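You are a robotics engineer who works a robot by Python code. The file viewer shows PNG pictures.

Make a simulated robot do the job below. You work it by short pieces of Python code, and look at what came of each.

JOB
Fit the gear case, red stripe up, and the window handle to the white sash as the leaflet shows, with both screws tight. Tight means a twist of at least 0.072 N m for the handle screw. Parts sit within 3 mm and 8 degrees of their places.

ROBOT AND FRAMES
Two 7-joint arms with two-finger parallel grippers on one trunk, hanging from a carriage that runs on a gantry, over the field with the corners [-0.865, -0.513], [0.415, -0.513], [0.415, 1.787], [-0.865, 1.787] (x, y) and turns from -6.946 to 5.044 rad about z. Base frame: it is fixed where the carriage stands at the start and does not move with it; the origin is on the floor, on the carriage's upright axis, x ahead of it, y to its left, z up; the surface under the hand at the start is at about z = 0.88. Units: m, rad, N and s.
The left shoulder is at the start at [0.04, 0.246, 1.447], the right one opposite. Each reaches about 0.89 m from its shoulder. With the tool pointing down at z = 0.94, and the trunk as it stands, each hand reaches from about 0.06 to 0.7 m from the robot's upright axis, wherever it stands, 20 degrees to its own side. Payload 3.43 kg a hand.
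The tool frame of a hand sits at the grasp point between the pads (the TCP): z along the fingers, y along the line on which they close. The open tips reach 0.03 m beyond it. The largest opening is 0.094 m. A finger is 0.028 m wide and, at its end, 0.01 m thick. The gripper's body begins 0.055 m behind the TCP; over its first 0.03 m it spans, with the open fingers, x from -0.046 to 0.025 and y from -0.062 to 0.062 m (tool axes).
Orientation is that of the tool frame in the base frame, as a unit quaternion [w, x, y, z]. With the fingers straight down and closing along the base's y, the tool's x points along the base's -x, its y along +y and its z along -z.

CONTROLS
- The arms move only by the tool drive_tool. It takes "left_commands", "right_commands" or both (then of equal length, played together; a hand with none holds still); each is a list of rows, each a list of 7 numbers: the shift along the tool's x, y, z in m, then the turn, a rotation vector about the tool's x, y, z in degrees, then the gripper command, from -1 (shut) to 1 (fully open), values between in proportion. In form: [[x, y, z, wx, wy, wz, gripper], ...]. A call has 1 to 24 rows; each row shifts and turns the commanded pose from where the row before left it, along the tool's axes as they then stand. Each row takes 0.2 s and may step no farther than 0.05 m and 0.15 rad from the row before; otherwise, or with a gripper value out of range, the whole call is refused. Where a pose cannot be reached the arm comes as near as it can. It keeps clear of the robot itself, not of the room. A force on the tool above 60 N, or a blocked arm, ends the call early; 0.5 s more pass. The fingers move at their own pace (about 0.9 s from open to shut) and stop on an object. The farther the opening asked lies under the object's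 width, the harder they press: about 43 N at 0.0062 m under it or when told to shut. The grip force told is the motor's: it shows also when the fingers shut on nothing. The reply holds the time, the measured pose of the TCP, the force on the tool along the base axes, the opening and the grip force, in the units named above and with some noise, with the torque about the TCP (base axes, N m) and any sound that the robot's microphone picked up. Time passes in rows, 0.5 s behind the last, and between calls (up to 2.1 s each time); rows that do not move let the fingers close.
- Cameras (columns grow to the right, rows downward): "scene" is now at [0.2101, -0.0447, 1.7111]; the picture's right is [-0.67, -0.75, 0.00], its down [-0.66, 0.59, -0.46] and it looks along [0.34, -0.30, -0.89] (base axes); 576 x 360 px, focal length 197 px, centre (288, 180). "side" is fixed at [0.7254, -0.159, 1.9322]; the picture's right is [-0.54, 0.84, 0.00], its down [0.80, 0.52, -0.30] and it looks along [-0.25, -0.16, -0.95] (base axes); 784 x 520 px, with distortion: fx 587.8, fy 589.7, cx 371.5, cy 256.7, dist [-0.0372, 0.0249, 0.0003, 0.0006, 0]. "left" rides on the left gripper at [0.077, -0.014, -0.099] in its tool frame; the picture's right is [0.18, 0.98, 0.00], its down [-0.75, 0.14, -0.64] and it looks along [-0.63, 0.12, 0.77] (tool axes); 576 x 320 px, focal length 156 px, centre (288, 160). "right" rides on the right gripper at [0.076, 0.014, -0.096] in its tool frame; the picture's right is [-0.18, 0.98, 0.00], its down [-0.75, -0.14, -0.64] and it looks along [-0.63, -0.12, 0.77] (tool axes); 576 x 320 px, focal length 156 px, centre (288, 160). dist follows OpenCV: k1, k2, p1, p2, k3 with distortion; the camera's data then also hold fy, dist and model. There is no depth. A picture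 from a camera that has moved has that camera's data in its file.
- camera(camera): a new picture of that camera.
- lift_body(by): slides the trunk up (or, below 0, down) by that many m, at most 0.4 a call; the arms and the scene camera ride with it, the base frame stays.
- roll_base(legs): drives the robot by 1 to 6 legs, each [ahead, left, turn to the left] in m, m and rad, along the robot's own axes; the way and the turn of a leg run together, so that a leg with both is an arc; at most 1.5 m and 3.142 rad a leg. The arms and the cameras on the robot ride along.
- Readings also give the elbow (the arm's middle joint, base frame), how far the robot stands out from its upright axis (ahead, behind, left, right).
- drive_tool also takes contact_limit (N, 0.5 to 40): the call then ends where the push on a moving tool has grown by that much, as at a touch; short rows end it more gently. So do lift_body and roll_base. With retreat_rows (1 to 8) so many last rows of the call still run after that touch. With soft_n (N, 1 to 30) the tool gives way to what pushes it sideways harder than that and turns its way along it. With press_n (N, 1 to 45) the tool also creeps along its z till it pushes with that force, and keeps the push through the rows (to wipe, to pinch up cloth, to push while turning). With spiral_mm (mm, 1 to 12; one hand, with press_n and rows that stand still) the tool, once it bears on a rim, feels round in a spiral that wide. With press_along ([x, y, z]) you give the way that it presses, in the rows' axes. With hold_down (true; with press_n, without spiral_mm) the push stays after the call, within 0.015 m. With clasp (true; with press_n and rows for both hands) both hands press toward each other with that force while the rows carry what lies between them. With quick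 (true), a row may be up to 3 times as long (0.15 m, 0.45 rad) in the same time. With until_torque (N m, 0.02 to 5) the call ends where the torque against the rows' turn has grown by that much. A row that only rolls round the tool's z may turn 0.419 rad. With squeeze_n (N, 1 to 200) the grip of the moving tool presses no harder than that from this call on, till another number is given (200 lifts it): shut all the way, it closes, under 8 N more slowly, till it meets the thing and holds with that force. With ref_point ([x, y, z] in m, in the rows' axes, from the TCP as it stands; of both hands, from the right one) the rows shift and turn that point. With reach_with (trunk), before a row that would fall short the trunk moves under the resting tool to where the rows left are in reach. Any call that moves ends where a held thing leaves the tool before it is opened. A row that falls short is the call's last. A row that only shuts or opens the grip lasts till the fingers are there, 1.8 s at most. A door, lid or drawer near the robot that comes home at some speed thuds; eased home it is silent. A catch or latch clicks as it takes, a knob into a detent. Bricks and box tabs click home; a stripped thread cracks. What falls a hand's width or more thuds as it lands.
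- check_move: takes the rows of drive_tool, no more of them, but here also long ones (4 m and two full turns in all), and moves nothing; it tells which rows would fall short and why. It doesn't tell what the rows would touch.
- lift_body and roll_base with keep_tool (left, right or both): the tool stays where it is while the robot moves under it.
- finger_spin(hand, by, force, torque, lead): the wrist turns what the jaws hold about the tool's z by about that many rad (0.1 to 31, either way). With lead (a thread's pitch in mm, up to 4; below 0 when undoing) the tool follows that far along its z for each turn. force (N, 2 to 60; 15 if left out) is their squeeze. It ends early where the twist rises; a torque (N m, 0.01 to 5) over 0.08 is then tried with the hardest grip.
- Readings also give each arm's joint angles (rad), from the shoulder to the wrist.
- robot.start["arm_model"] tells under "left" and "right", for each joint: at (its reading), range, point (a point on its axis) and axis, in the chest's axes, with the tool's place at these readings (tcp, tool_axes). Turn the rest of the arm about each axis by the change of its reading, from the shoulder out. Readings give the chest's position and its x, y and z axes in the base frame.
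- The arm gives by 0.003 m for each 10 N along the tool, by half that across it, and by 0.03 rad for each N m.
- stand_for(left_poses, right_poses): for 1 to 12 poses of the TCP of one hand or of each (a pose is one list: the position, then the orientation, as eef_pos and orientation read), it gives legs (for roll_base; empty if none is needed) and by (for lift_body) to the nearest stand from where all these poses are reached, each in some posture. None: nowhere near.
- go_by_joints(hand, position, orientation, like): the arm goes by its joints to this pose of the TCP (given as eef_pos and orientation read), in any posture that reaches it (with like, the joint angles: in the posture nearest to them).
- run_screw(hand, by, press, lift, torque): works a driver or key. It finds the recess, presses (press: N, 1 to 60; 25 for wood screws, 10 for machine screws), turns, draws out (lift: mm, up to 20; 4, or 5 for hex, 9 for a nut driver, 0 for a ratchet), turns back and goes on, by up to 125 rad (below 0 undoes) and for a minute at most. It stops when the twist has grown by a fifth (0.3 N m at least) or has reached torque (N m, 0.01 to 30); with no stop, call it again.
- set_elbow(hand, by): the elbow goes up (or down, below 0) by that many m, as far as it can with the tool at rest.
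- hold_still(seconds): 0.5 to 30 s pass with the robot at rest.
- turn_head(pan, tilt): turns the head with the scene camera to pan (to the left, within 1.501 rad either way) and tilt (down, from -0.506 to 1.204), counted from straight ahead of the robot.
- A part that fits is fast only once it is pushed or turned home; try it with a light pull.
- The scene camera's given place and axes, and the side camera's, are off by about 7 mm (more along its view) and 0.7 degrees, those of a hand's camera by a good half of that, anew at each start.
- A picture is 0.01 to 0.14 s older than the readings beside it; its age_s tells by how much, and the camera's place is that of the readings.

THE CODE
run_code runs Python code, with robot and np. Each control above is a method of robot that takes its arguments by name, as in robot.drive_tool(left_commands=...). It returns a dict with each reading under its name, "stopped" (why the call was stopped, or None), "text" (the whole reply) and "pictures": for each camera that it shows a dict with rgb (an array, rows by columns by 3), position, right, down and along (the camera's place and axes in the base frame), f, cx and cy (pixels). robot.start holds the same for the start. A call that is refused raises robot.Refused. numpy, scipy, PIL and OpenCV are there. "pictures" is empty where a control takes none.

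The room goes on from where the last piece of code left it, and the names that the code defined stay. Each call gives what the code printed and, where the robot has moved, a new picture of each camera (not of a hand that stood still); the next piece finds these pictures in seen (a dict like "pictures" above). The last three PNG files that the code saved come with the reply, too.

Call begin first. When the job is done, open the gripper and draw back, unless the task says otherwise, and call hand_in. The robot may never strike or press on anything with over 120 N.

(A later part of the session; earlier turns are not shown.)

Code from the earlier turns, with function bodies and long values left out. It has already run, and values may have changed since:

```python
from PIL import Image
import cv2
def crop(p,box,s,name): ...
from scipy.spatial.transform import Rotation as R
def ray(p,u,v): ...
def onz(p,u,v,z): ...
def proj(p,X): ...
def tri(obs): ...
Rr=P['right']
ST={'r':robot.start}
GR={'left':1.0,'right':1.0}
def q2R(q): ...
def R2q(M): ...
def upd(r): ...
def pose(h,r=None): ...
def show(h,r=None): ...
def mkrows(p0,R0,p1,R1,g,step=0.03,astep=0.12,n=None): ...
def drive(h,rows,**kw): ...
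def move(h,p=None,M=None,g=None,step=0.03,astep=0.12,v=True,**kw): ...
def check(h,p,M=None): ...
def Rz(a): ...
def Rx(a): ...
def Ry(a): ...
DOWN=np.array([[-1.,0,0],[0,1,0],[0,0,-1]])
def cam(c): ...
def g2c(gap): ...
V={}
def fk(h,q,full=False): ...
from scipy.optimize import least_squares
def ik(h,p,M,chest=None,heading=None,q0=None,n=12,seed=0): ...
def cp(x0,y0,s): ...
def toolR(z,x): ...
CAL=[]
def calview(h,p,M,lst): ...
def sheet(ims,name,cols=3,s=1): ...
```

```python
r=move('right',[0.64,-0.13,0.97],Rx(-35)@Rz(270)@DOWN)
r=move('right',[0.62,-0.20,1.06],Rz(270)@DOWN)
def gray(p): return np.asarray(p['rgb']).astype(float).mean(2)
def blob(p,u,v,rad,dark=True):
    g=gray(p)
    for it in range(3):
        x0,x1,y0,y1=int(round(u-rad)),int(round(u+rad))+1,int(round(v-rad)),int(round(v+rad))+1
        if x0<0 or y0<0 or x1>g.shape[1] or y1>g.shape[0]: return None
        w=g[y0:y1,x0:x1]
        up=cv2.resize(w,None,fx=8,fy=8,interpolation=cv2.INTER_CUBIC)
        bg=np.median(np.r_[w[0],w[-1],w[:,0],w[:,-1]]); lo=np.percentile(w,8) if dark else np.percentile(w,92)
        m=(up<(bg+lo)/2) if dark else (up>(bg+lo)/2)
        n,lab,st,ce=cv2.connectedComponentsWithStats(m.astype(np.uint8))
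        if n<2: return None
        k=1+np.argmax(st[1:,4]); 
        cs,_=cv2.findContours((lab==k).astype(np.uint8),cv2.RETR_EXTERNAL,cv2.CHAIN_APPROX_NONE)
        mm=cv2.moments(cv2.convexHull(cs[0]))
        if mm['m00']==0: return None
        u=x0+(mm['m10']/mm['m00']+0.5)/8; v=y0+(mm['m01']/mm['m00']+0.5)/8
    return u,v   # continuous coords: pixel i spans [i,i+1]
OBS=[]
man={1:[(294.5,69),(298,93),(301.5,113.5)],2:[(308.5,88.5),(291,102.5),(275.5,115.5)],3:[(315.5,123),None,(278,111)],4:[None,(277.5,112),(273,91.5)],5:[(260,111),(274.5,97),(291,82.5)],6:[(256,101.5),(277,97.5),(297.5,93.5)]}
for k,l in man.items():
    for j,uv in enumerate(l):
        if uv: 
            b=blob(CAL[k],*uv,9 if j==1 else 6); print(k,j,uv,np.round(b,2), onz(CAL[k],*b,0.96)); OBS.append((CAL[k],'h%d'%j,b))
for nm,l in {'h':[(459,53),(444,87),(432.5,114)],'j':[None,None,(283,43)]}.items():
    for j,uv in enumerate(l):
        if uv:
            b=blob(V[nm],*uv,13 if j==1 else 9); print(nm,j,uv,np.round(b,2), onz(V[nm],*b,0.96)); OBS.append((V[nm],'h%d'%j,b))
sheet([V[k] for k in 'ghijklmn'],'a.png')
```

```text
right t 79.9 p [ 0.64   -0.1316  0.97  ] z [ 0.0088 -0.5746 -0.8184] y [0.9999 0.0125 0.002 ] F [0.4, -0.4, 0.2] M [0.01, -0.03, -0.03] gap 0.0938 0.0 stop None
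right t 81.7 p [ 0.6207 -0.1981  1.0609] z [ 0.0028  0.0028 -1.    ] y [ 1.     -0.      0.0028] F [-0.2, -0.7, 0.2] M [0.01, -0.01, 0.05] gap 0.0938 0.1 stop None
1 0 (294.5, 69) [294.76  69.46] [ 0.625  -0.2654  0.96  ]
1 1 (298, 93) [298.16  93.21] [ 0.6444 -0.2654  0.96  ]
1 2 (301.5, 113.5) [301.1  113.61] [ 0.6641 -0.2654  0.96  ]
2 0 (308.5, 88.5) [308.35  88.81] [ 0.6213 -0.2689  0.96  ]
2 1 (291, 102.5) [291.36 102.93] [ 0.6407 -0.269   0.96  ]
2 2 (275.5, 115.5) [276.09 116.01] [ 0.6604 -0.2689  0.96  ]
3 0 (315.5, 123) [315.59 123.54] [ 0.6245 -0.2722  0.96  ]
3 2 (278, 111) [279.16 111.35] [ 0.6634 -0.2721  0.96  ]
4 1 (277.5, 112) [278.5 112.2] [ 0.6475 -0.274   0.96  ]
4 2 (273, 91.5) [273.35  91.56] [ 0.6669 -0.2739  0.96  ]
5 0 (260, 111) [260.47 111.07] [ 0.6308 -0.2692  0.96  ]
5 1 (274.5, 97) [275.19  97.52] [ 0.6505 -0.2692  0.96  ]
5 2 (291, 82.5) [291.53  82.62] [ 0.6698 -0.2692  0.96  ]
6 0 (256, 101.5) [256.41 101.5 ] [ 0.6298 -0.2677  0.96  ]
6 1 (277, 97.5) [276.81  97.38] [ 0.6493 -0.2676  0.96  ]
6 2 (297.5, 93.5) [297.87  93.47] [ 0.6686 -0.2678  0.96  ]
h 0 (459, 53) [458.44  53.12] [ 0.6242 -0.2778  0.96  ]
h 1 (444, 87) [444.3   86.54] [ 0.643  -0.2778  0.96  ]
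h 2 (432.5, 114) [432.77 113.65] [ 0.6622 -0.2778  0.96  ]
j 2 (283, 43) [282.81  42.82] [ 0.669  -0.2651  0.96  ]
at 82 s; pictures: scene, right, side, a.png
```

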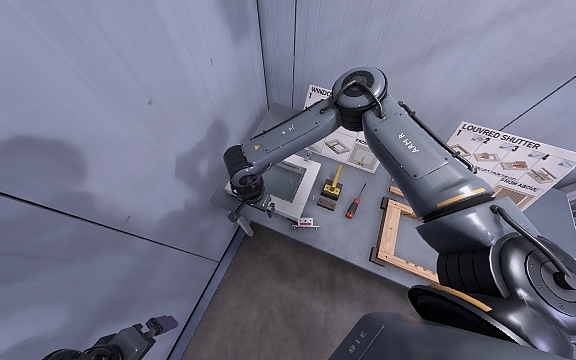

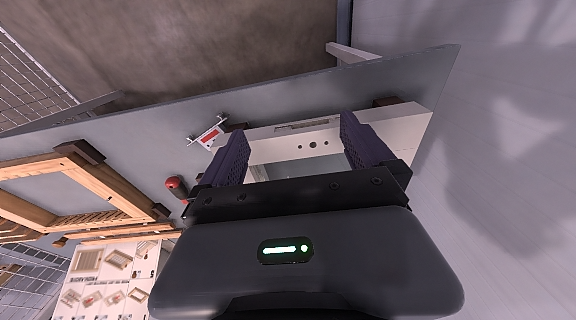

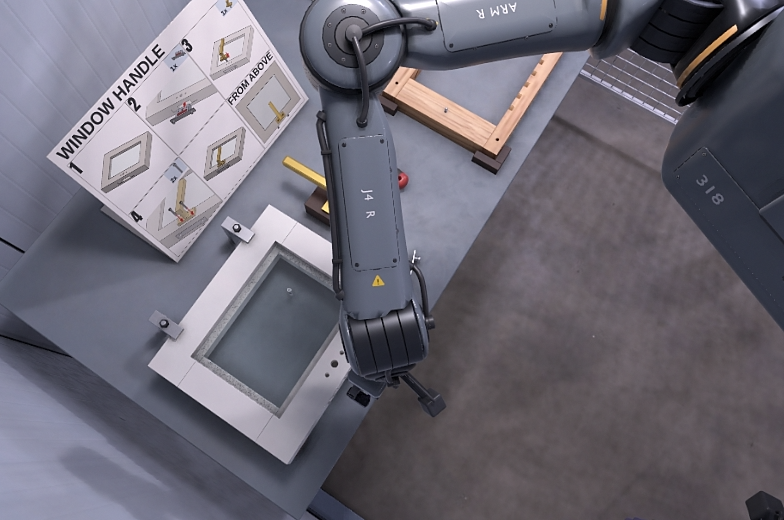

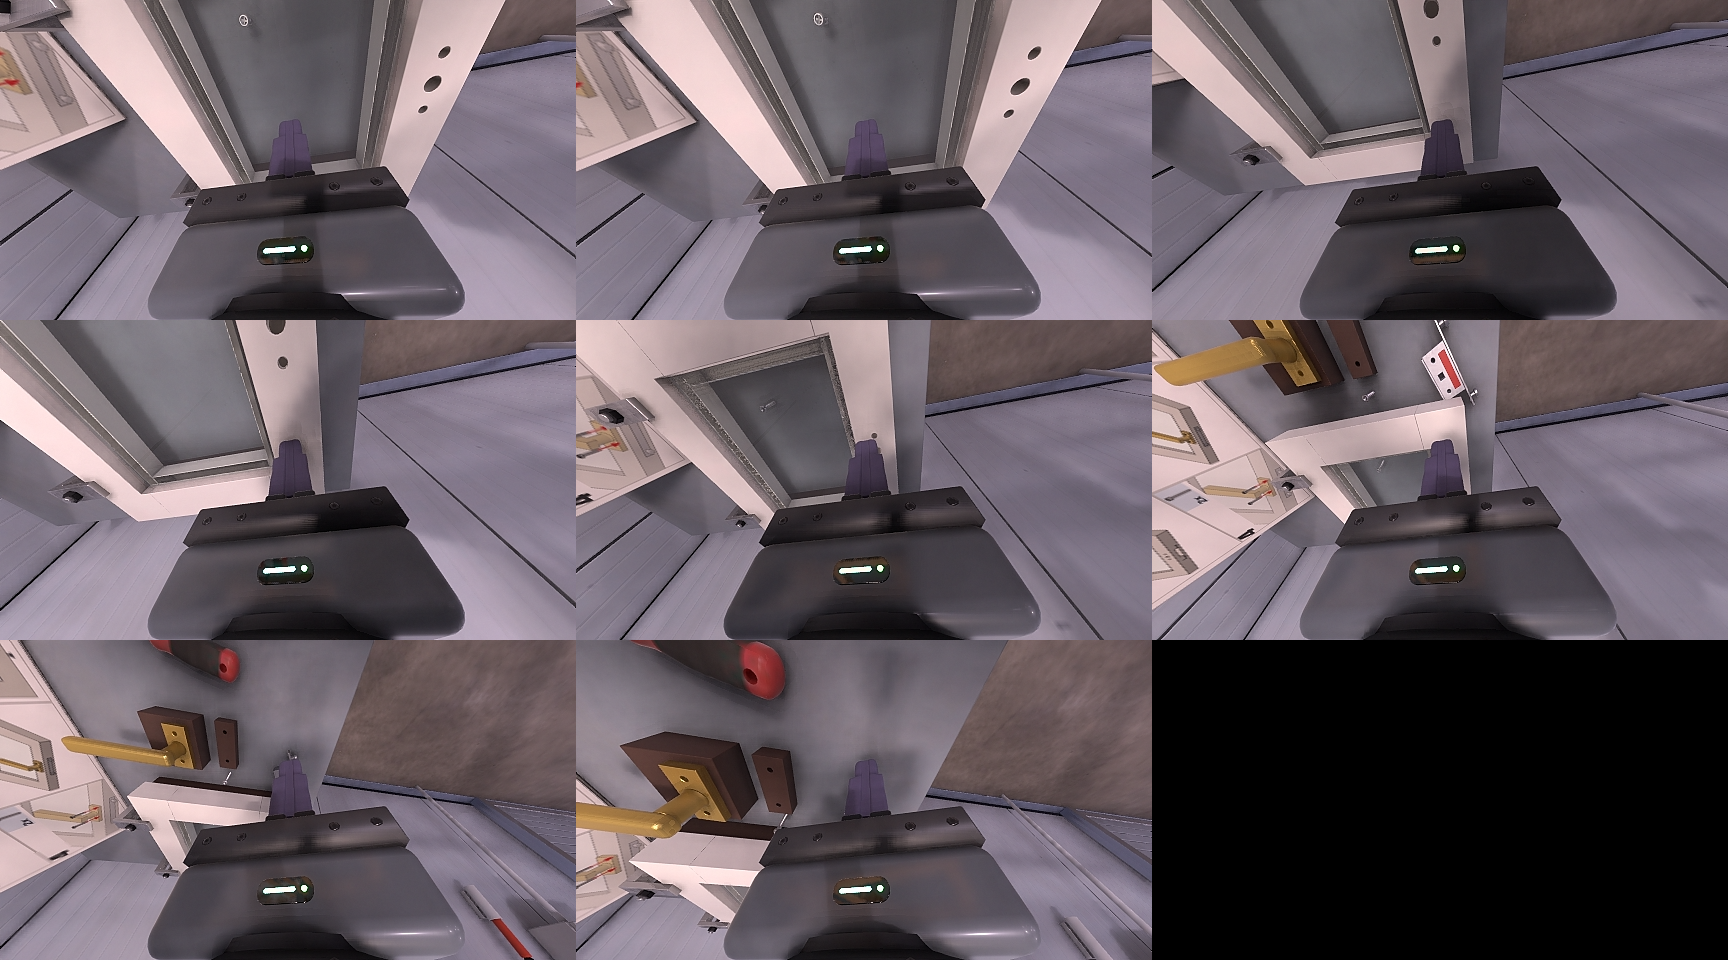

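```python
def zoomgrid(items,name,half=10,s=10,cols=6):
    # items: (pic,u,v,label)
    from PIL import ImageDraw
    W=2*half*s;rows=(len(items)+cols-1)//cols
    out=Image.new('RGB',(W*cols,W*rows))
    for k,(p,u,v,lab) in enumerate(items):
        im=Image.fromarray(np.asarray(p['rgb']).astype(np.uint8)).transform((W,W),Image.EXTENT,(u-half,v-half,u+half,v+half),Image.BICUBIC)
        d=ImageDraw.Draw(im);c=W/2
        d.line([c-4,c,c+4,c],fill=(0,255,0));d.line([c,c-4,c,c+4],fill=(0,255,0));d.text((2,2),str(lab),fill=(255,255,0))
        d.rectangle([0,0,W-1,W-1],outline=(0,0,0))
        out.paste(im,(k%cols*W,k//cols*W))
    out.save(name)
CO={'right':np.zeros(7),'left':np.zeros(7)}
def fix(p,c):
    c=CO[c] if isinstance(c,str) else c
    B=np.c_[p['right'],p['down'],p['along']]
    U,_,Vt=np.linalg.svd(B);B=U@Vt
    B2=B@R.from_rotvec(c[3:6]).as_matrix()
    q=dict(p);q['position']=np.array(p['position'])+B@c[:3];q['right'],q['down'],q['along']=B2.T;q['f']=p['f']*(1+c[6])
    return q
def BA(OBS,init,fixz={},fitf=False,v=True):
    names=sorted(init);
    def unpack(x): return x[:7],{n:x[7+3*i:10+3*i] for i,n in enumerate(names)}
    def f(x):
        c,X=unpack(x);res=[]
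        for p,n,uv in OBS: res+=list(proj(fix(p,c),X[n])-np.array(uv))
        for n,z in fixz.items(): res.append((X[n][2]-z)*2000)
        res+=list(c[:3]/0.01*0.3)+list(c[3:6]/0.01*0.3)+[c[6]*(3 if fitf else 1e4)]
        return np.array(res)
    s=least_squares(f,np.r_[np.zeros(7),np.concatenate([init[n] for n in names])],loss='soft_l1',x_scale=0.01)
    c,X=unpack(s.x);e=s.fun[:2*len(OBS)].reshape(-1,2)
    if v:
        sd=np.sqrt(np.diag(np.linalg.inv(s.jac.T@s.jac)))*e.std()
        print('cam',c,'sd',sd[:7],'rms',e.std());
        for n in names: print(n,X[n])
    return c,X,e
O2=list(OBS)
a=cp(140,60,5)
O2+=[(CAL[-3],'h0',a(700,567)),(CAL[-3],'h1',a(779,557)),(CAL[-3],'h2',a(857,547)),(CAL[9],'h1',a(887,540)),(CAL[9],'h2',a(965,527))]
pp=seen['right'];V['p']=pp
for j,uv in enumerate([(300,146),(313,145),(326,143)]): O2.append((pp,'h%d'%j,blob(pp,*uv,6 if j==1 else 4)))
init={'h0':[0.626,-0.27,0.96],'h1':[0.647,-0.27,0.96],'h2':[0.668,-0.27,0.96]}
c,X,e=BA(O2,init,{'h0':0.96,'h1':0.96,'h2':0.96});print(np.round(e,1).T)
c2,X2,e=BA(O2,init,{},fitf=False);c2,X2,e=BA(O2,init,{'h0':0.96,'h1':0.96,'h2':0.96},fitf=True)
CO['right']=c
```

```text
cam [-0.0032  0.005  -0.0135 -0.0136 -0.0009 -0.0025 -0.    ] sd [0.0009 0.0007 0.0004 0.0034 0.0046 0.0035 0.    ] rms 0.44792654174919627
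h0 [ 0.6239 -0.2686  0.96  ]
h1 [ 0.6451 -0.2686  0.96  ]
h2 [ 0.6665 -0.2684  0.96  ]
[[-0.3 -0.4 -0.3 -0.1  0.1  0.3  0.1  0.1 -0.5 -0.6  0.4  0.2  0.1  0.6  0.5  0.6  0.3 -0.2 -0.   0.1 -0.3 -0.7 -0.4  0.6 -0.  -0.1 -0.2 -0.2]
 [-0.4 -0.4 -0.6  0.8  0.6  0.3 -0.9 -0.9 -0.  -0.   0.5  1.   0.9 -0.5 -0.3 -0.7 -0.1 -0.  -0.4  0.5  0.   0.   0.   0.3  0.9 -0.1 -0.1 -0.2]]
cam [-0.0034  0.0043 -0.0122 -0.0121  0.0006 -0.0018  0.    ] sd [0.001  0.001  0.0013 0.0038 0.0049 0.0037 0.    ] rms 0.44413507013524317
h0 [ 0.6239 -0.2686  0.9586]
h1 [ 0.6451 -0.2686  0.9585]
h2 [ 0.6665 -0.2684  0.9587]
cam [-0.0031  0.005  -0.0135 -0.0135 -0.001  -0.0026 -0.0007] sd [0.001  0.0007 0.001  0.0035 0.0048 0.0038 0.0082] rms 0.4479063497000597
h0 [ 0.6239 -0.2686  0.96  ]
h1 [ 0.6451 -0.2686  0.96  ]
h2 [ 0.6665 -0.2684  0.96  ]
at 82 s; pictures: none, as the robot has not moved
```

```python
def F(p,c='right'): return fix(p,c)
p=CAL[1];t,M=p['tcp']
for loc in [(0.014,0,0.03),(0.01,0,0.03),(0.014,0.01,0.03),(0.014,-0.01,0.03)]:
    print(loc,proj(p,t+M@loc),proj(F(p),t+M@loc))
p=CAL[-1];t,M=p['tcp']
for loc in [(0.014,0.047,0.03),(0.014,-0.047,0.03),(-0.014,0.047,0.03),(-0.014,-0.047,0.03)]:
    print(loc,proj(p,t+M@loc),proj(F(p),t+M@loc))
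cor={'FL':onz(F(CAL[6]),114.5,103.5,0.96),'FR':onz(F(CAL[6]),481,23.5,0.96),'BL':onz(F(V['a']),188.3,150.3,0.96),'BR':onz(F(V['j']),137,200,0.96),
 'iFL':onz(F(CAL[6]),185.5,137,0.96),'iFR':onz(F(CAL[6]),397,100,0.96),'iBL':onz(F(V['k']),79,59,0.96)}
for k,v in cor.items(): print(k,v)
items=[];allv=[('C%d'%i,p) for i,p in enumerate(CAL)]+[(k,V[k]) for k in 'abdefghijklmnp']
for n in ['FL','FR','BL','BR']:
    for vn,p in allv:
        q=F(p);d=cor[n]-q['position']
        if d@q['along']<0.03: continue
        u,v=proj(q,cor[n])
        if 8<u<568 and 8<v<312 and not (150<u<465 and v>175): items.append((p,u,v,f'{n} {vn}'))
print(len(items));zoomgrid(items,'a.png',half=10,s=8,cols=9)
```

```text
(0.014, 0, 0.03) [285.4452 122.6458] [289.1887 118.5257]
(0.01, 0, 0.03) [286.3186 126.7067] [289.9195 122.2846]
(0.014, 0.01, 0.03) [296.7458 120.6942] [299.5351 116.7467]
(0.014, -0.01, 0.03) [274.339  124.5637] [279.0086 120.2762]
(0.014, 0.047, 0.03) [339.8374 114.3638] [338.875  111.0164]
(0.014, -0.047, 0.03) [235.0292 132.3842] [242.8506 127.4556]
(-0.014, 0.047, 0.03) [339.079  141.7177] [338.158 136.388]
(-0.014, -0.047, 0.03) [245.8515 155.8855] [252.0831 149.493 ]
FL [ 0.4787 -0.2439  0.96  ]
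FR [ 0.811  -0.2436  0.96  ]
BL [ 0.4743 -0.5233  0.96  ]
BR [ 0.8122 -0.5245  0.96  ]
iFL [ 0.5263 -0.2939  0.96  ]
iFR [ 0.7631 -0.2936  0.96  ]
iBL [ 0.5261 -0.471   0.96  ]
29
at 82 s; pictures: a.png
```

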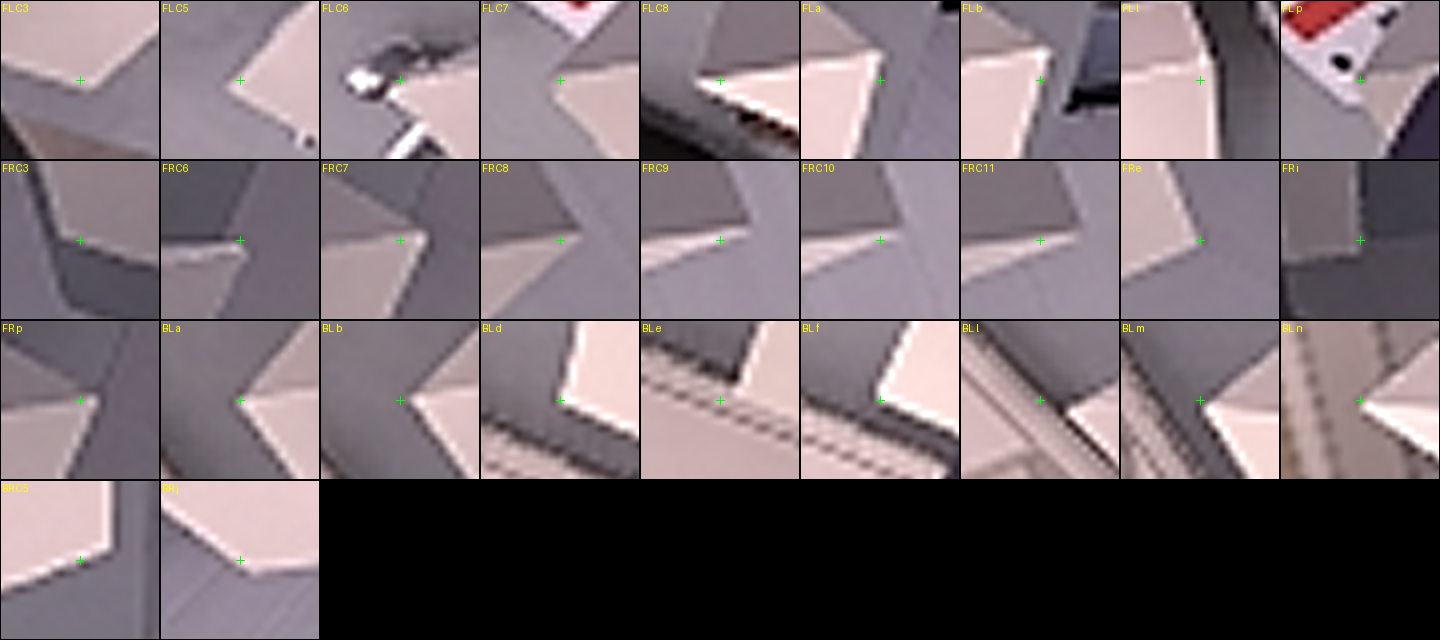

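```python
cl={0:(91,90),1:(68,87),2:(67,92),3:(72,94),4:(54,81),5:(82,52),6:(90,48),7:(92,60),9:(59,78),10:(88,87),11:(109,72),12:(104,76),13:(112,72),14:(103,74),15:(122,75),16:(79,84),17:(80,94),18:(99,76),19:(78,81),20:(90,78),21:(80,83),23:(75,76),24:(105,92),25:(82,87),26:(79,84),27:(112,69),28:(92,93)}
O3=list(O2)
for k,(x,y) in cl.items():
    p,u,v,lab=items[k];O3.append((p,lab.split()[0],(u+(x-80)/8,v+(y-80)/8)))
init.update({k:cor[k] for k in ['FL','FR','BL','BR']})
c,X,e=BA(O3,init,{k:0.96 for k in init});print(np.round(e,1).T)
CO['right']=c;SX=X
def T(obs,c='right'): return tri([(F(p,c),u,v) for p,u,v in obs])
a=cp(190,40,6);b=cp(220,40,6)
print('s2 head',T([(V['d'],*a(580,374)),(V['e'],*a(613,570)),(V['f'],*b(580,509)),(V['h'],242.3,18.8),(CAL[1],151.5,41),(CAL[4],387.5,125.5)]))
print('s2 foot',T([(V['d'],*a(581,305)),(V['e'],*a(608,490)),(V['f'],*b(562,440))]))
print('s1 head',T([(V['a'],285.6,105.8),(V['f'],240.5,17.5),(V['b'],286.4,92),(V['l'],214.5,77.5)]))
def ony(p,u,v,y):
    o,d=ray(p,u,v); return o+d*(y-o[1])/d[1]
yf=(X['FL'][1]+X['FR'][1])/2
a=cp(140,60,5);q=F(CAL[-3])
for nm,uv in dict(railL_tl=(310,438),railL_b=(315,328),railR_b=(1222,167),railR_t=(1255,287),railR_b2=(1386,135)).items(): print(nm,ony(q,*a(*uv),yf),onz(q,*a(*uv),0.88))
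for nm,uv in dict(sash_botL=(152,468),sash_topL=(133,620),pock_bl=(637,432),pock_br=(884,390),pock_tl=(665,483),pock_tr=(882,450)).items(): print(nm,ony(q,*a(*uv),yf))
q=F(CAL[9])
for nm,uv in dict(rec_br=(1108,362),rec_tr=(1121,422)).items(): print(nm,ony(q,*a(*uv),yf))
# rectified view of the front face
def rect(q,o,ex,ey,w,h,res=0.0002):
    xs=np.arange(0,w,res);ys=np.arange(0,h,res)
    G=np.array(o)[None,None]+xs[None,:,None]*np.array(ex)+ys[:,None,None]*np.array(ey)
    d=G-q['position'];z=d@q['along']
    u=q['cx']+q['f']*(d@q['right'])/z-0.5;v=q['cy']+q['f']*(d@q['down'])/z-0.5
    return cv2.remap(np.asarray(q['rgb']).astype(np.uint8),u.astype(np.float32),v.astype(np.float32),cv2.INTER_CUBIC)
ims=[rect(F(CAL[k]),[0.545,yf,0.965],[1,0,0],[0,0,-1],0.2,0.05,res=0.0002) for k in [8,9,10,11,12]]
for im in ims:
    for k in range(0,1000,50): im[:6 if k%250 else 14,k]=(0,255,0)
    for k in range(25,250,50): im[k,:10]=(0,255,0)
sheet(ims,'a.png',cols=1)
```

```text
cam [-0.0031  0.0066 -0.0139 -0.0046 -0.0027  0.0003  0.    ] sd [0.0003 0.0006 0.0003 0.0033 0.0014 0.0014 0.0001] rms 0.6463476678931093
BL [ 0.4736 -0.5232  0.9601]
BR [ 0.8157 -0.5255  0.96  ]
FL [ 0.4751 -0.2432  0.9598]
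FR [ 0.8145 -0.244   0.9599]
h0 [ 0.6239 -0.2681  0.9601]
h1 [ 0.6452 -0.2683  0.96  ]
h2 [ 0.6665 -0.2683  0.96  ]
[[ 0.  -0.1 -0.2  0.   0.2  0.5 -0.1  0.2 -0.7 -0.6  0.4  0.1 -0.   0.7  0.6  0.6 -0.2 -0.6 -0.4  0.2 -0.1 -0.4 -0.1  0.9  0.2  0.  -0.  -0.   0.4  0.4 -0.4
  -1.   1.   0.9 -0.1 -1.2 -0.2  1.8 -0.7 -0.  -1.1  0.1 -2.   0.4  0.  -0.1  0.6 -0.9  0.1  0.6 -2.3  0.4  0.4 -0.2  0.2]
 [-0.2 -0.2 -0.5  1.3  1.1  0.6 -0.4 -0.6  0.1  0.2  0.5  0.9  1.1 -0.6 -0.4 -0.6 -0.8 -0.7 -1.1  0.9  0.3  0.2  0.1  0.5  1.1  0.2  0.1  0.1 -0.4  0.5 -0.8
  -1.3  0.4  0.6  0.6 -0.4 -0.7 -1.3  0.4 -0.4  0.2 -0.  -0.4  0.3  0.2  0.3  0.1  0.5 -0.3  0.6 -0.9 -0.2 -0.1  0.2  0.5]]
s2 head (array([ 0.5773, -0.4133,  0.9144]), [0.0016, 0.0013, 0.0005, 0.0006, 0.0001, 0.0007])
s2 foot (array([ 0.5752, -0.4113,  0.882 ]), [0.001, 0.0014, 0.0011])
s1 head (array([ 0.4528, -0.3762,  0.9137]), [0.0016, 0.0016, 0.0006, 0.002])
railL_tl [ 0.5244 -0.2436  0.9149] [ 0.4671 -0.3186  0.88  ]
railL_b [ 0.5245 -0.2436  0.8816] [ 0.5226 -0.2461  0.88  ]
railR_b [ 0.7674 -0.2436  0.8827] [ 0.7698 -0.2477  0.88  ]
railR_t [ 0.7665 -0.2436  0.9157] [ 0.8105 -0.321   0.88  ]
railR_b2 [ 0.8048 -0.2436  0.882 ] [ 0.8072 -0.2467  0.88  ]
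sash_botL [ 0.4762 -0.2436  0.9161]
sash_topL [ 0.4751 -0.2436  0.9585]
pock_bl [ 0.6157 -0.2436  0.9278]
pock_br [ 0.6782 -0.2436  0.9268]
pock_tl [ 0.6218 -0.2436  0.9423]
pock_tr [ 0.6755 -0.2436  0.942 ]
rec_br [ 0.7066 -0.2436  0.9247]
rec_tr [ 0.706  -0.2436  0.9416]
at 82 s; pictures: a.png
```

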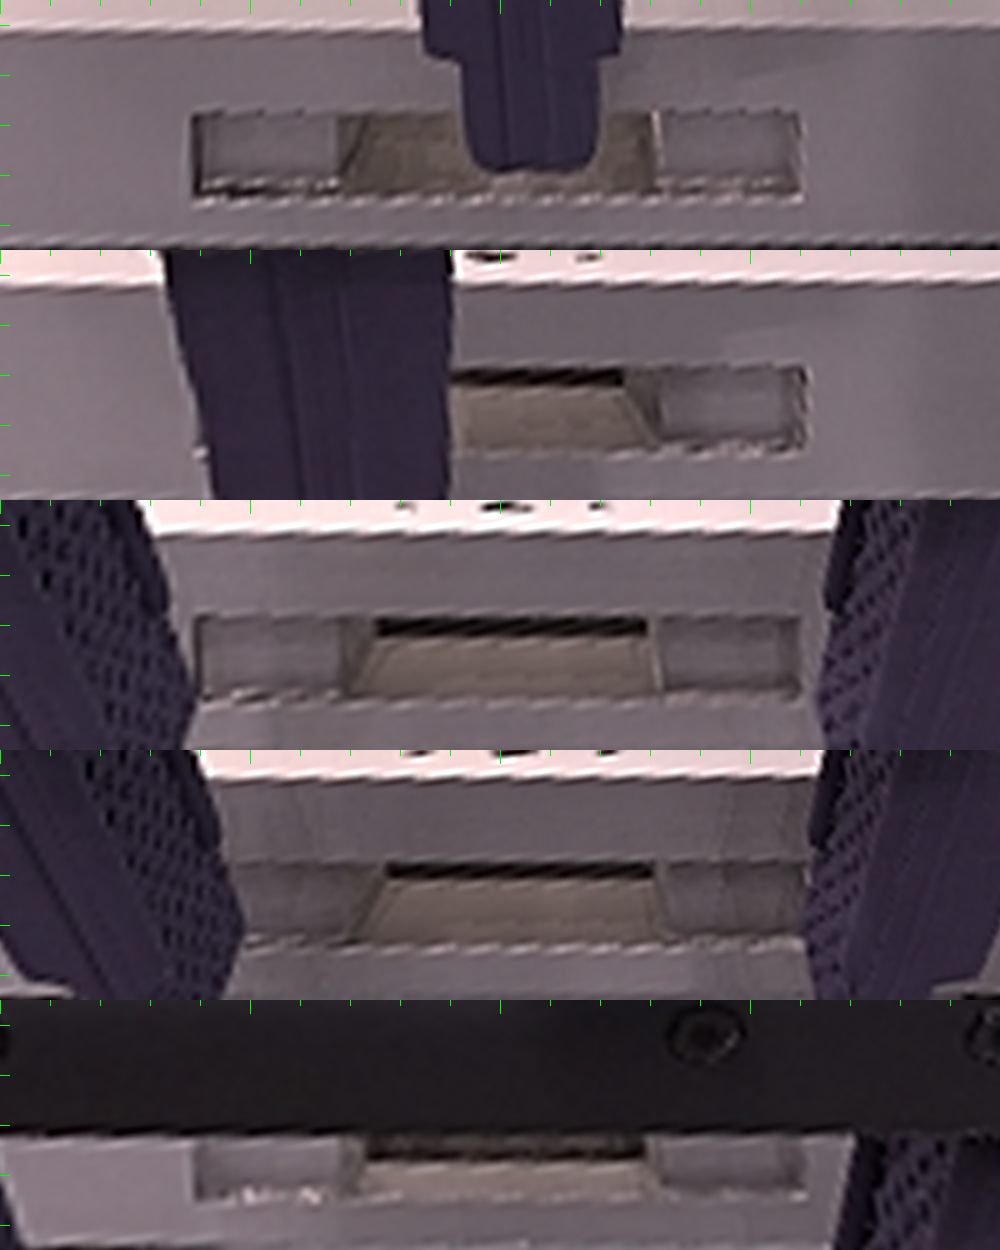

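```python
W=[]
calview('right',[0.46,-0.26,1.03],Rz(270)@DOWN,W)
calview('right',[0.44,-0.30,1.0],Rz(270)@DOWN,W)
calview('right',[0.29,-0.46,1.03],Rz(270)@DOWN,W)
calview('right',[0.25,-0.44,1.03],Rz(180)@DOWN,W)
r=upd(robot.turn_head(pan=-1.5,tilt=1.0))
W.append(cam('scene'))
crop(W[0],(188,0,388,150),6,'a.png')
sheet(W[1:4],'b.png',cols=2,s=1.5)
crop(W[4],(0,0,576,360),2.5,'c.png')
```

```text
[ 0.4574 -0.2625  1.0286] [ 1.57  0.89 -2.16  2.12 -1.05 -0.3  -2.43] []
[ 0.4411 -0.2989  0.9978] [ 1.54  0.98 -2.2   2.06 -0.99 -0.3  -2.59] []
[ 0.3409 -0.4014  1.0206] [ 1.87  1.42 -2.5   2.08 -0.98 -0.25 -3.02] ['right hand out of reach, approached as far as the arm can: row 6 (row 6: joint 3, 7 at its end (1 is at the shoulder); short by 0.02 m and 0.017 rad)']
[ 0.2499 -0.4428  1.0312] [ 1.58  1.79 -2.12  2.07 -1.09 -0.25 -1.8 ] []
at 93 s; pictures: scene, right, side, a.png, b.png, c.png
```

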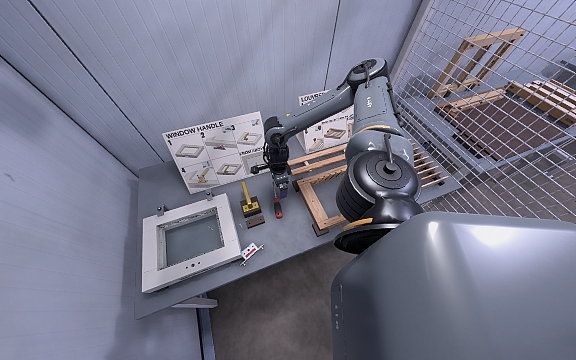

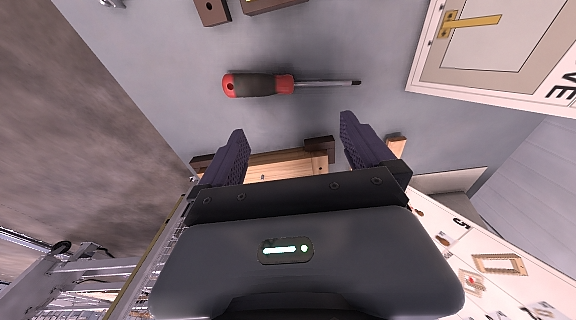

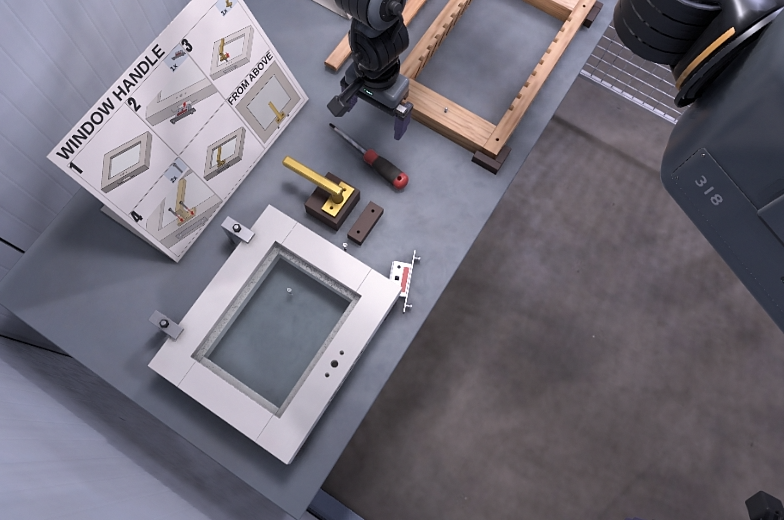

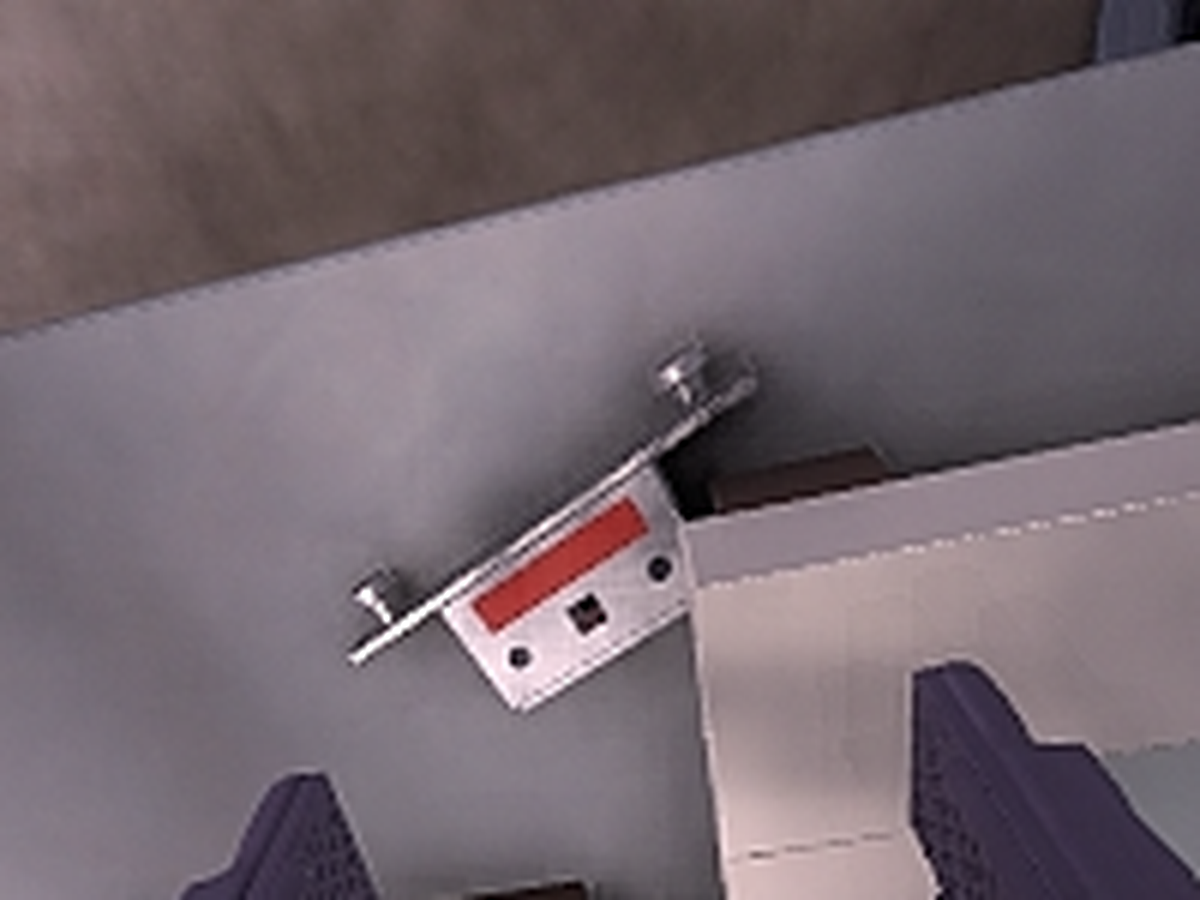

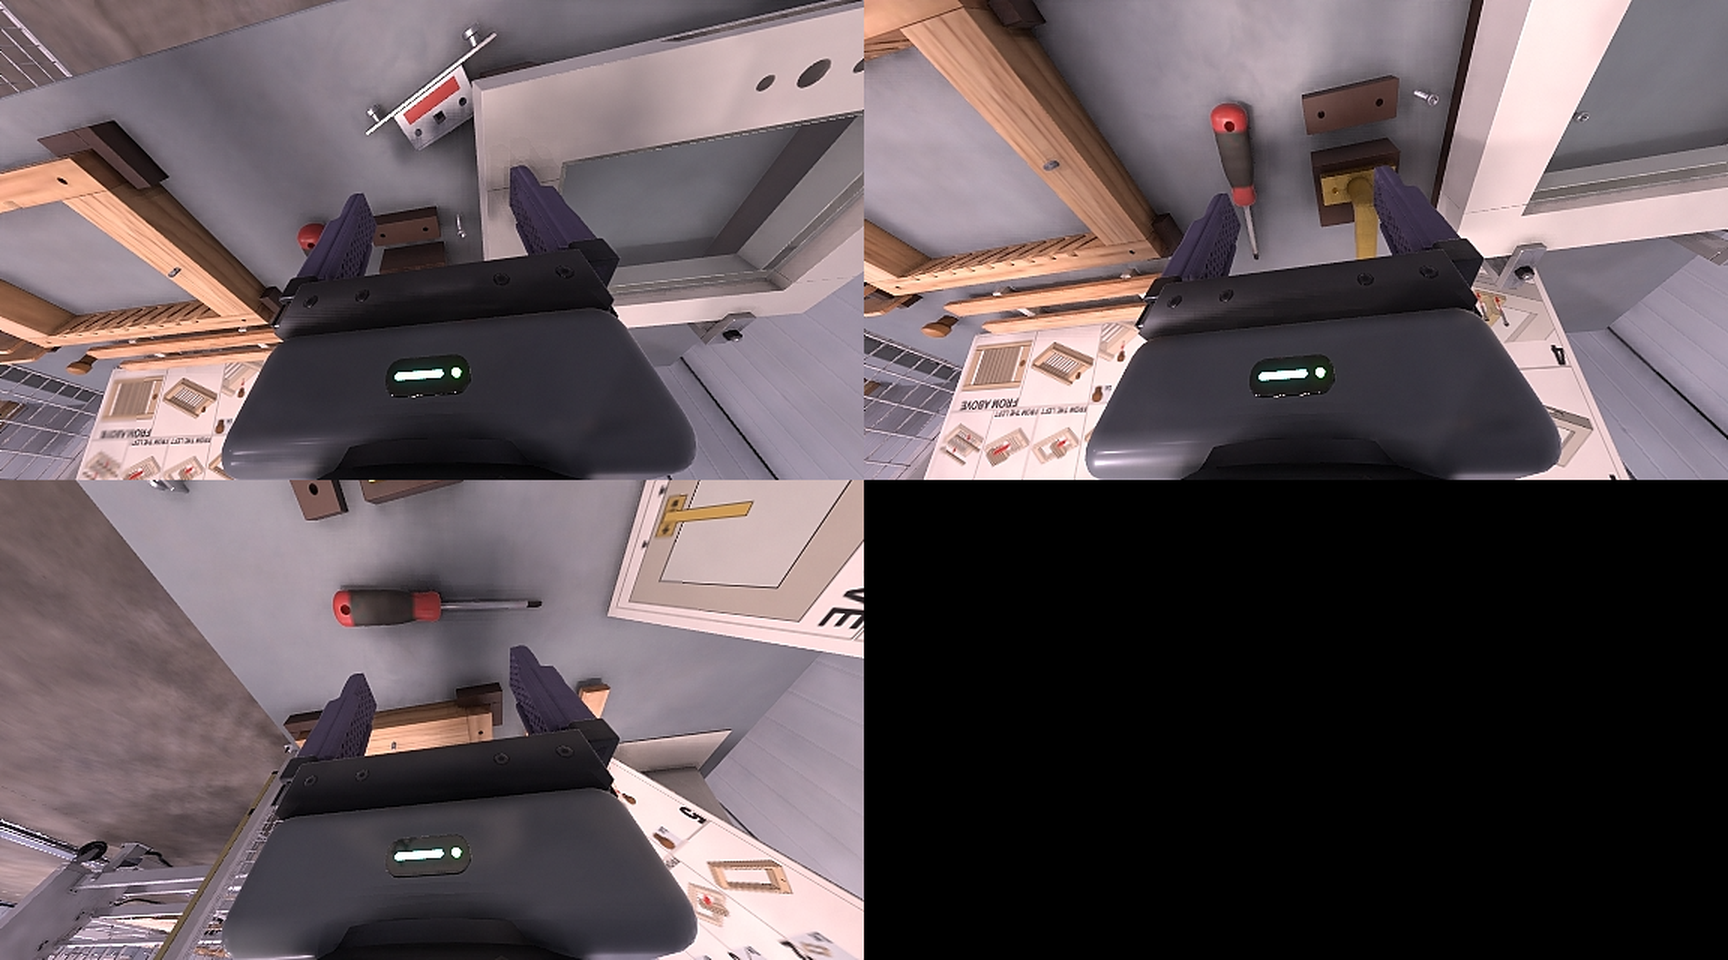

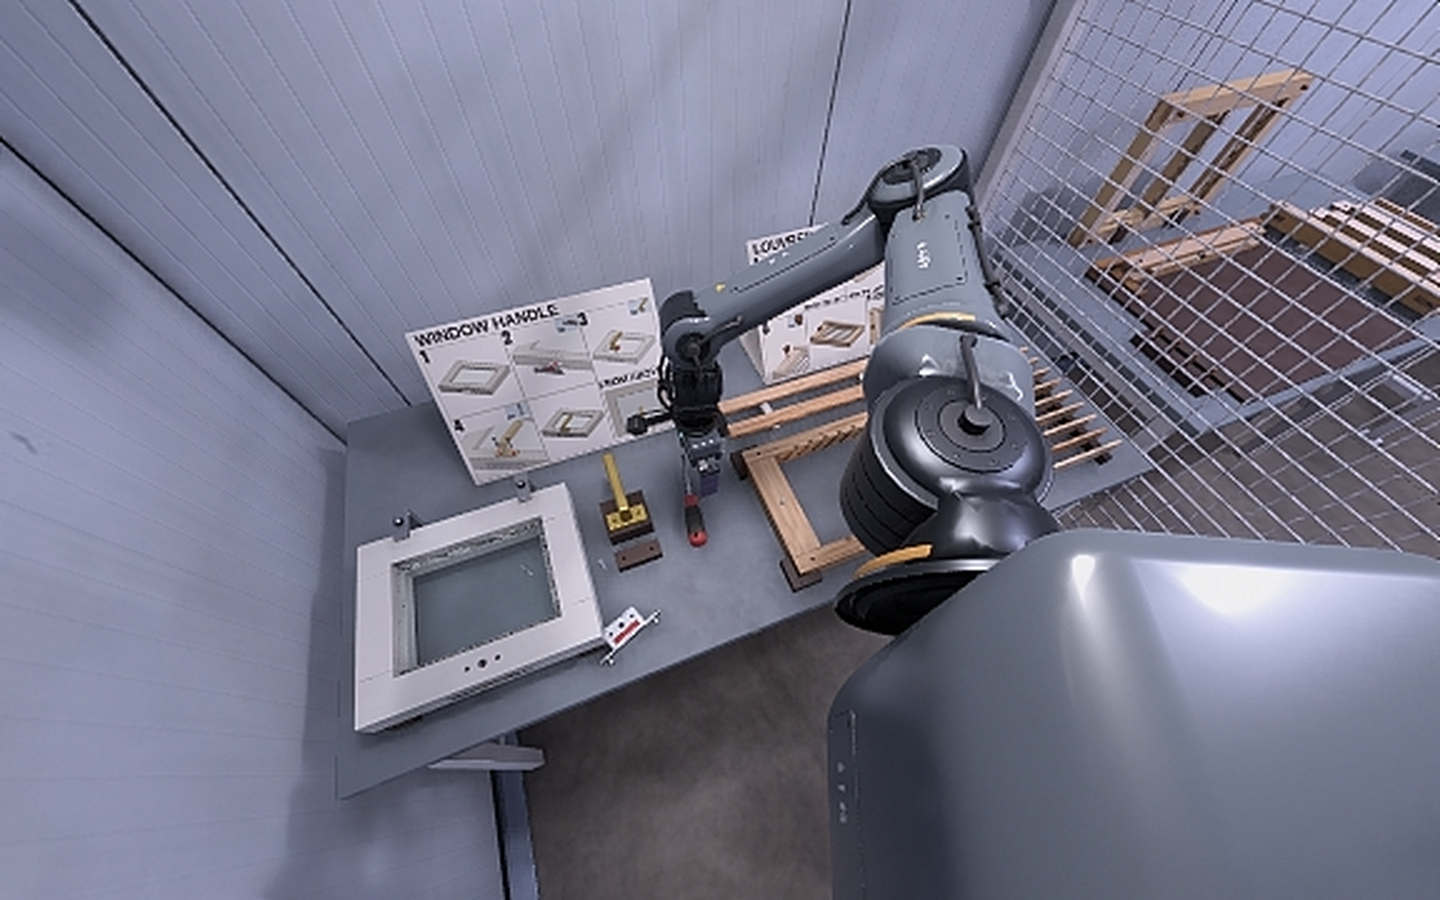

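```python
from PIL import ImageDraw
def top(p,c,cx,cy,z,w,h,res=0.0002,cam_='right',grid=0.01):
    q=F(p,c) if c else p
    im=rect(q,[cx-w/2,cy+h/2,z],[1,0,0],[0,-1,0],w-1e-9,h-1e-9,res)
    I=Image.fromarray(im);d=ImageDraw.Draw(I)
    for x in np.arange(np.ceil((cx-w/2)/grid)*grid,cx+w/2,grid):
        u=(x-(cx-w/2))/res;d.line([u,0,u,6],fill=(0,255,0))
        if round(x/grid)%2==0:d.text((u-10,7),'%.3f'%x,fill=(0,255,0))
        for y in np.arange(np.ceil((cy-h/2)/grid)*grid,cy+h/2,grid):
            v=((cy+h/2)-y)/res;d.point([u,v],fill=(0,255,0))
    for y in np.arange(np.ceil((cy-h/2)/grid)*grid,cy+h/2,grid):
        v=((cy+h/2)-y)/res;d.line([0,v,6,v],fill=(0,255,0))
        if round(y/grid)%2==0:d.text((8,v-5),'%.3f'%y,fill=(0,255,0))
    return np.array(I)
sheet([top(p,'right',0.275,-0.45,0.895,0.1,0.24,res=0.00025) for p in [W[2],W[3],Rr]],'a.png',cols=3)
sheet([top(p,'right',0.45,-0.245,0.894,0.15,0.09) for p in [W[0],W[1],V['a'],V['l']]],'b.png',cols=2)
print('tip',T([(W[3],361.5,82.5),(Rr,242,31),(W[2],(1257-864)/1.5,259/1.5)]))
```

```text
tip (array([ 0.2483, -0.5516,  0.8872]), [0.0007, 0.0008, 0.0006])
at 93 s; pictures: a.png, b.png
```

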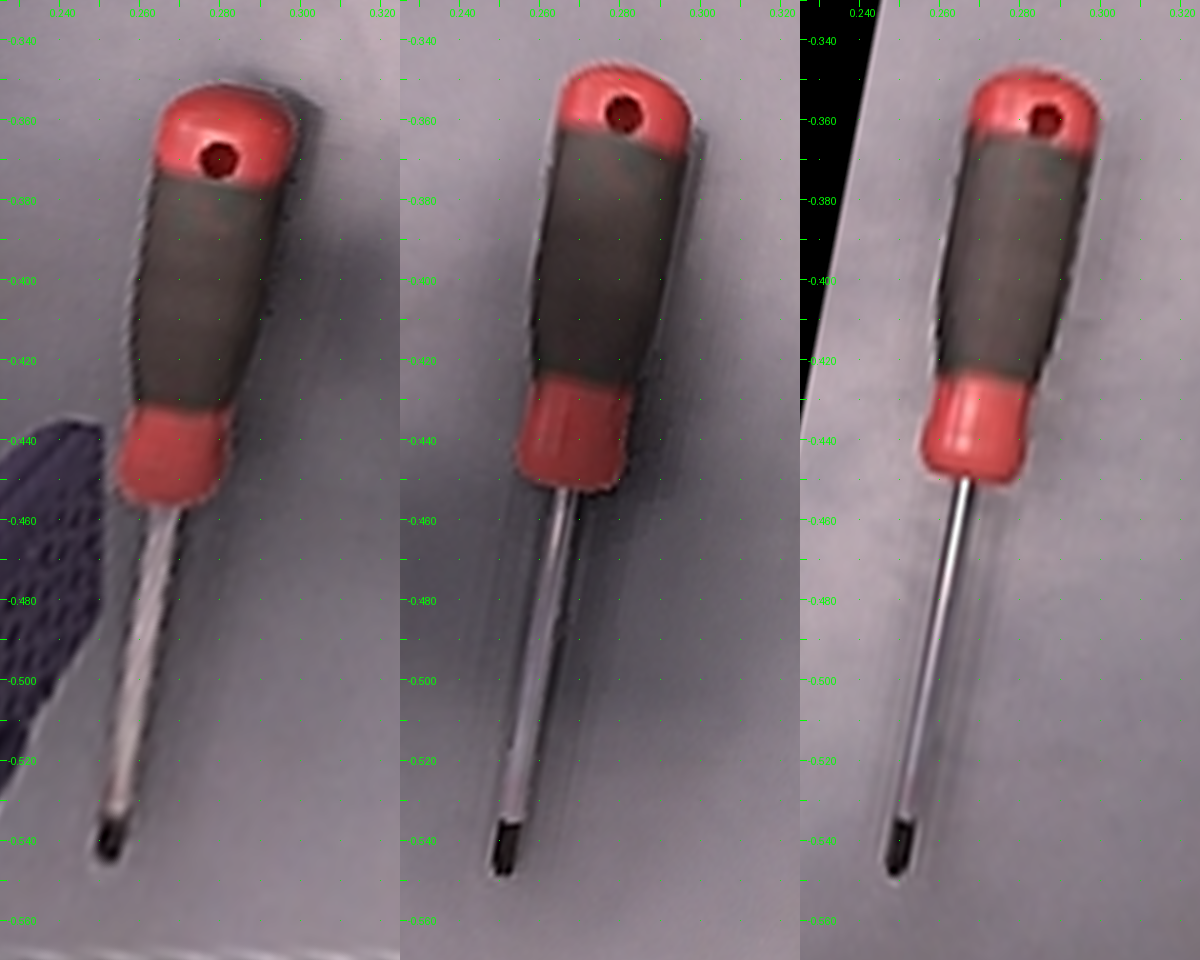

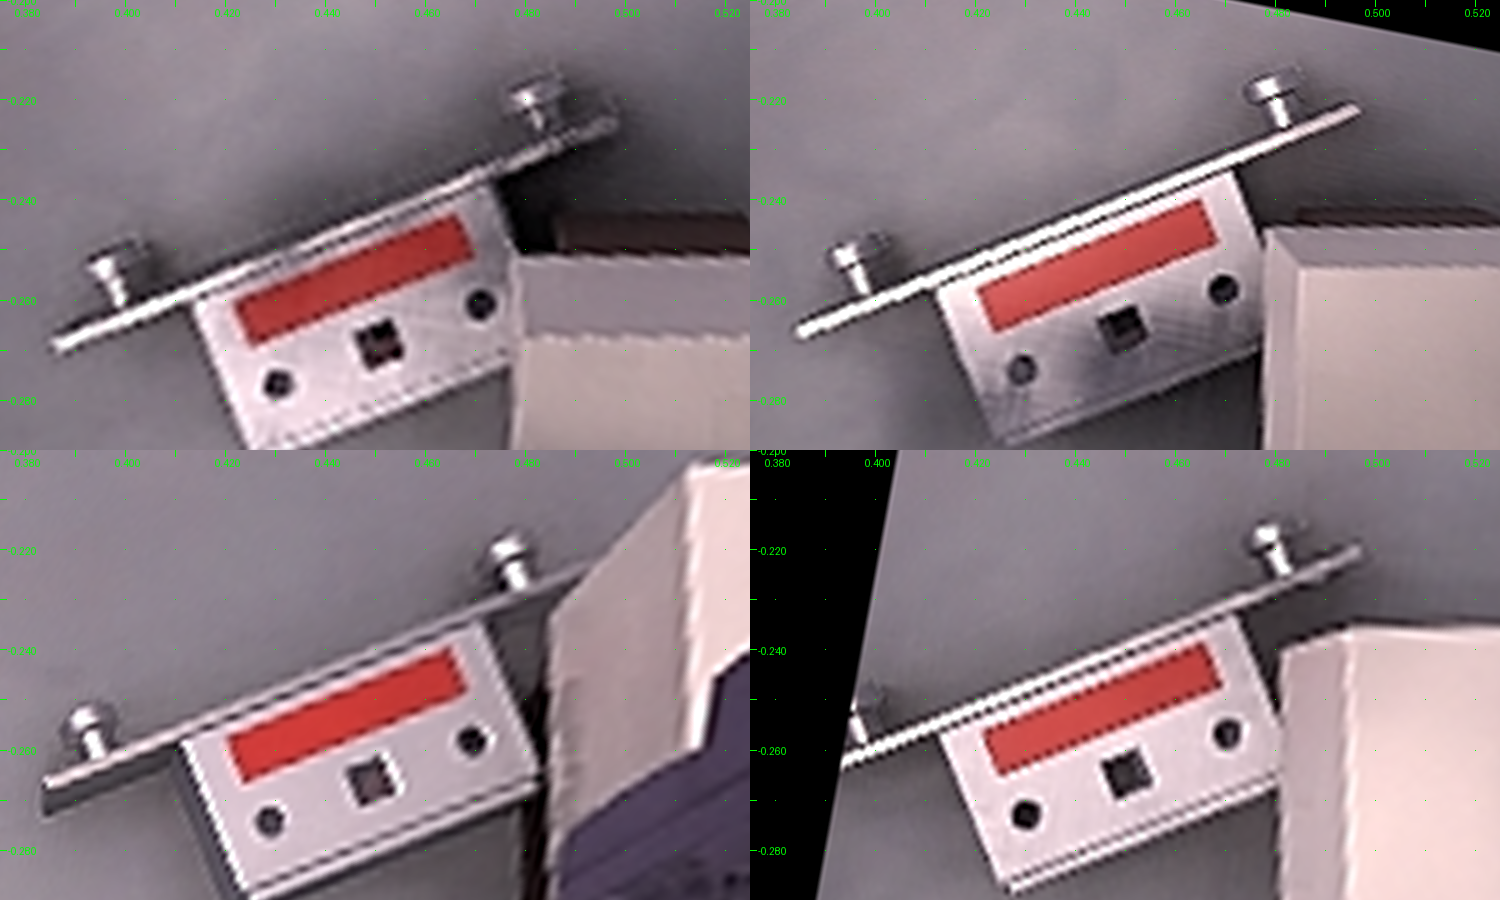

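```python
r=move('right',[0.30,-0.40,1.15],Rz(150)@DOWN)
r=upd(robot.roll_base(legs=[[-0.05,-0.05,0],[0,0,-0.9]]))
print(r['text'])
```

```text
right t 94.8 p [ 0.2998 -0.4006  1.1512] z [ 0.0005  0.0019 -1.    ] y [-0.5041 -0.8637 -0.0019] F [0.2, 0.8, -0.5] M [-0.01, 0.0, -0.03] gap 0.0938 0.1 stop None
time_s: 98.3
left_eef_pos: [0.5034, -0.1605, 1.2034]
left_orientation: [0.002, 0.532, 0.847, 0.001]
left_wrist_force: [-0.2, -0.8, 0.8]
left_moment: [0.0, 0.01, 0.03]
left_finger_gap: 0.0939
left_finger_force: 0.0
left_joint angles: [2.45, 0.756, -2.56, 2.494, -0.932, 0.143, -3.011]
left_elbow: [0.6944, -0.029, 1.6335]
right_eef_pos: [-0.1883, -0.2595, 1.15]
right_orientation: [-0.001, 0.753, -0.658, 0.0]
right_wrist_force: [-0.3, -0.8, -0.5]
right_moment: [0.01, 0.02, 0.0]
right_finger_gap: 0.0938
right_finger_force: 0.1
right_joint angles: [1.478, 1.74, -1.618, 2.334, -1.461, -0.082, -0.901]
right_elbow: [-0.3767, -0.0471, 1.4506]
trunk travel left (down, up): [-0.604, 0.177]
robot x, y, heading: [0.1932, 0.0898, -1.354]
stands out: [0.363, 0.094, 0.547, 0.655]
chest position: [0.1926, 0.092, 1.4508]
chest axes: [[0.2173, -0.9761, 0.0], [0.9761, 0.2173, 0.0001], [-0.0001, 0.0, 1.0]]
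head pan, tilt: [-1.497, 1.0]
at 98 s; pictures: scene, right, left, side
```

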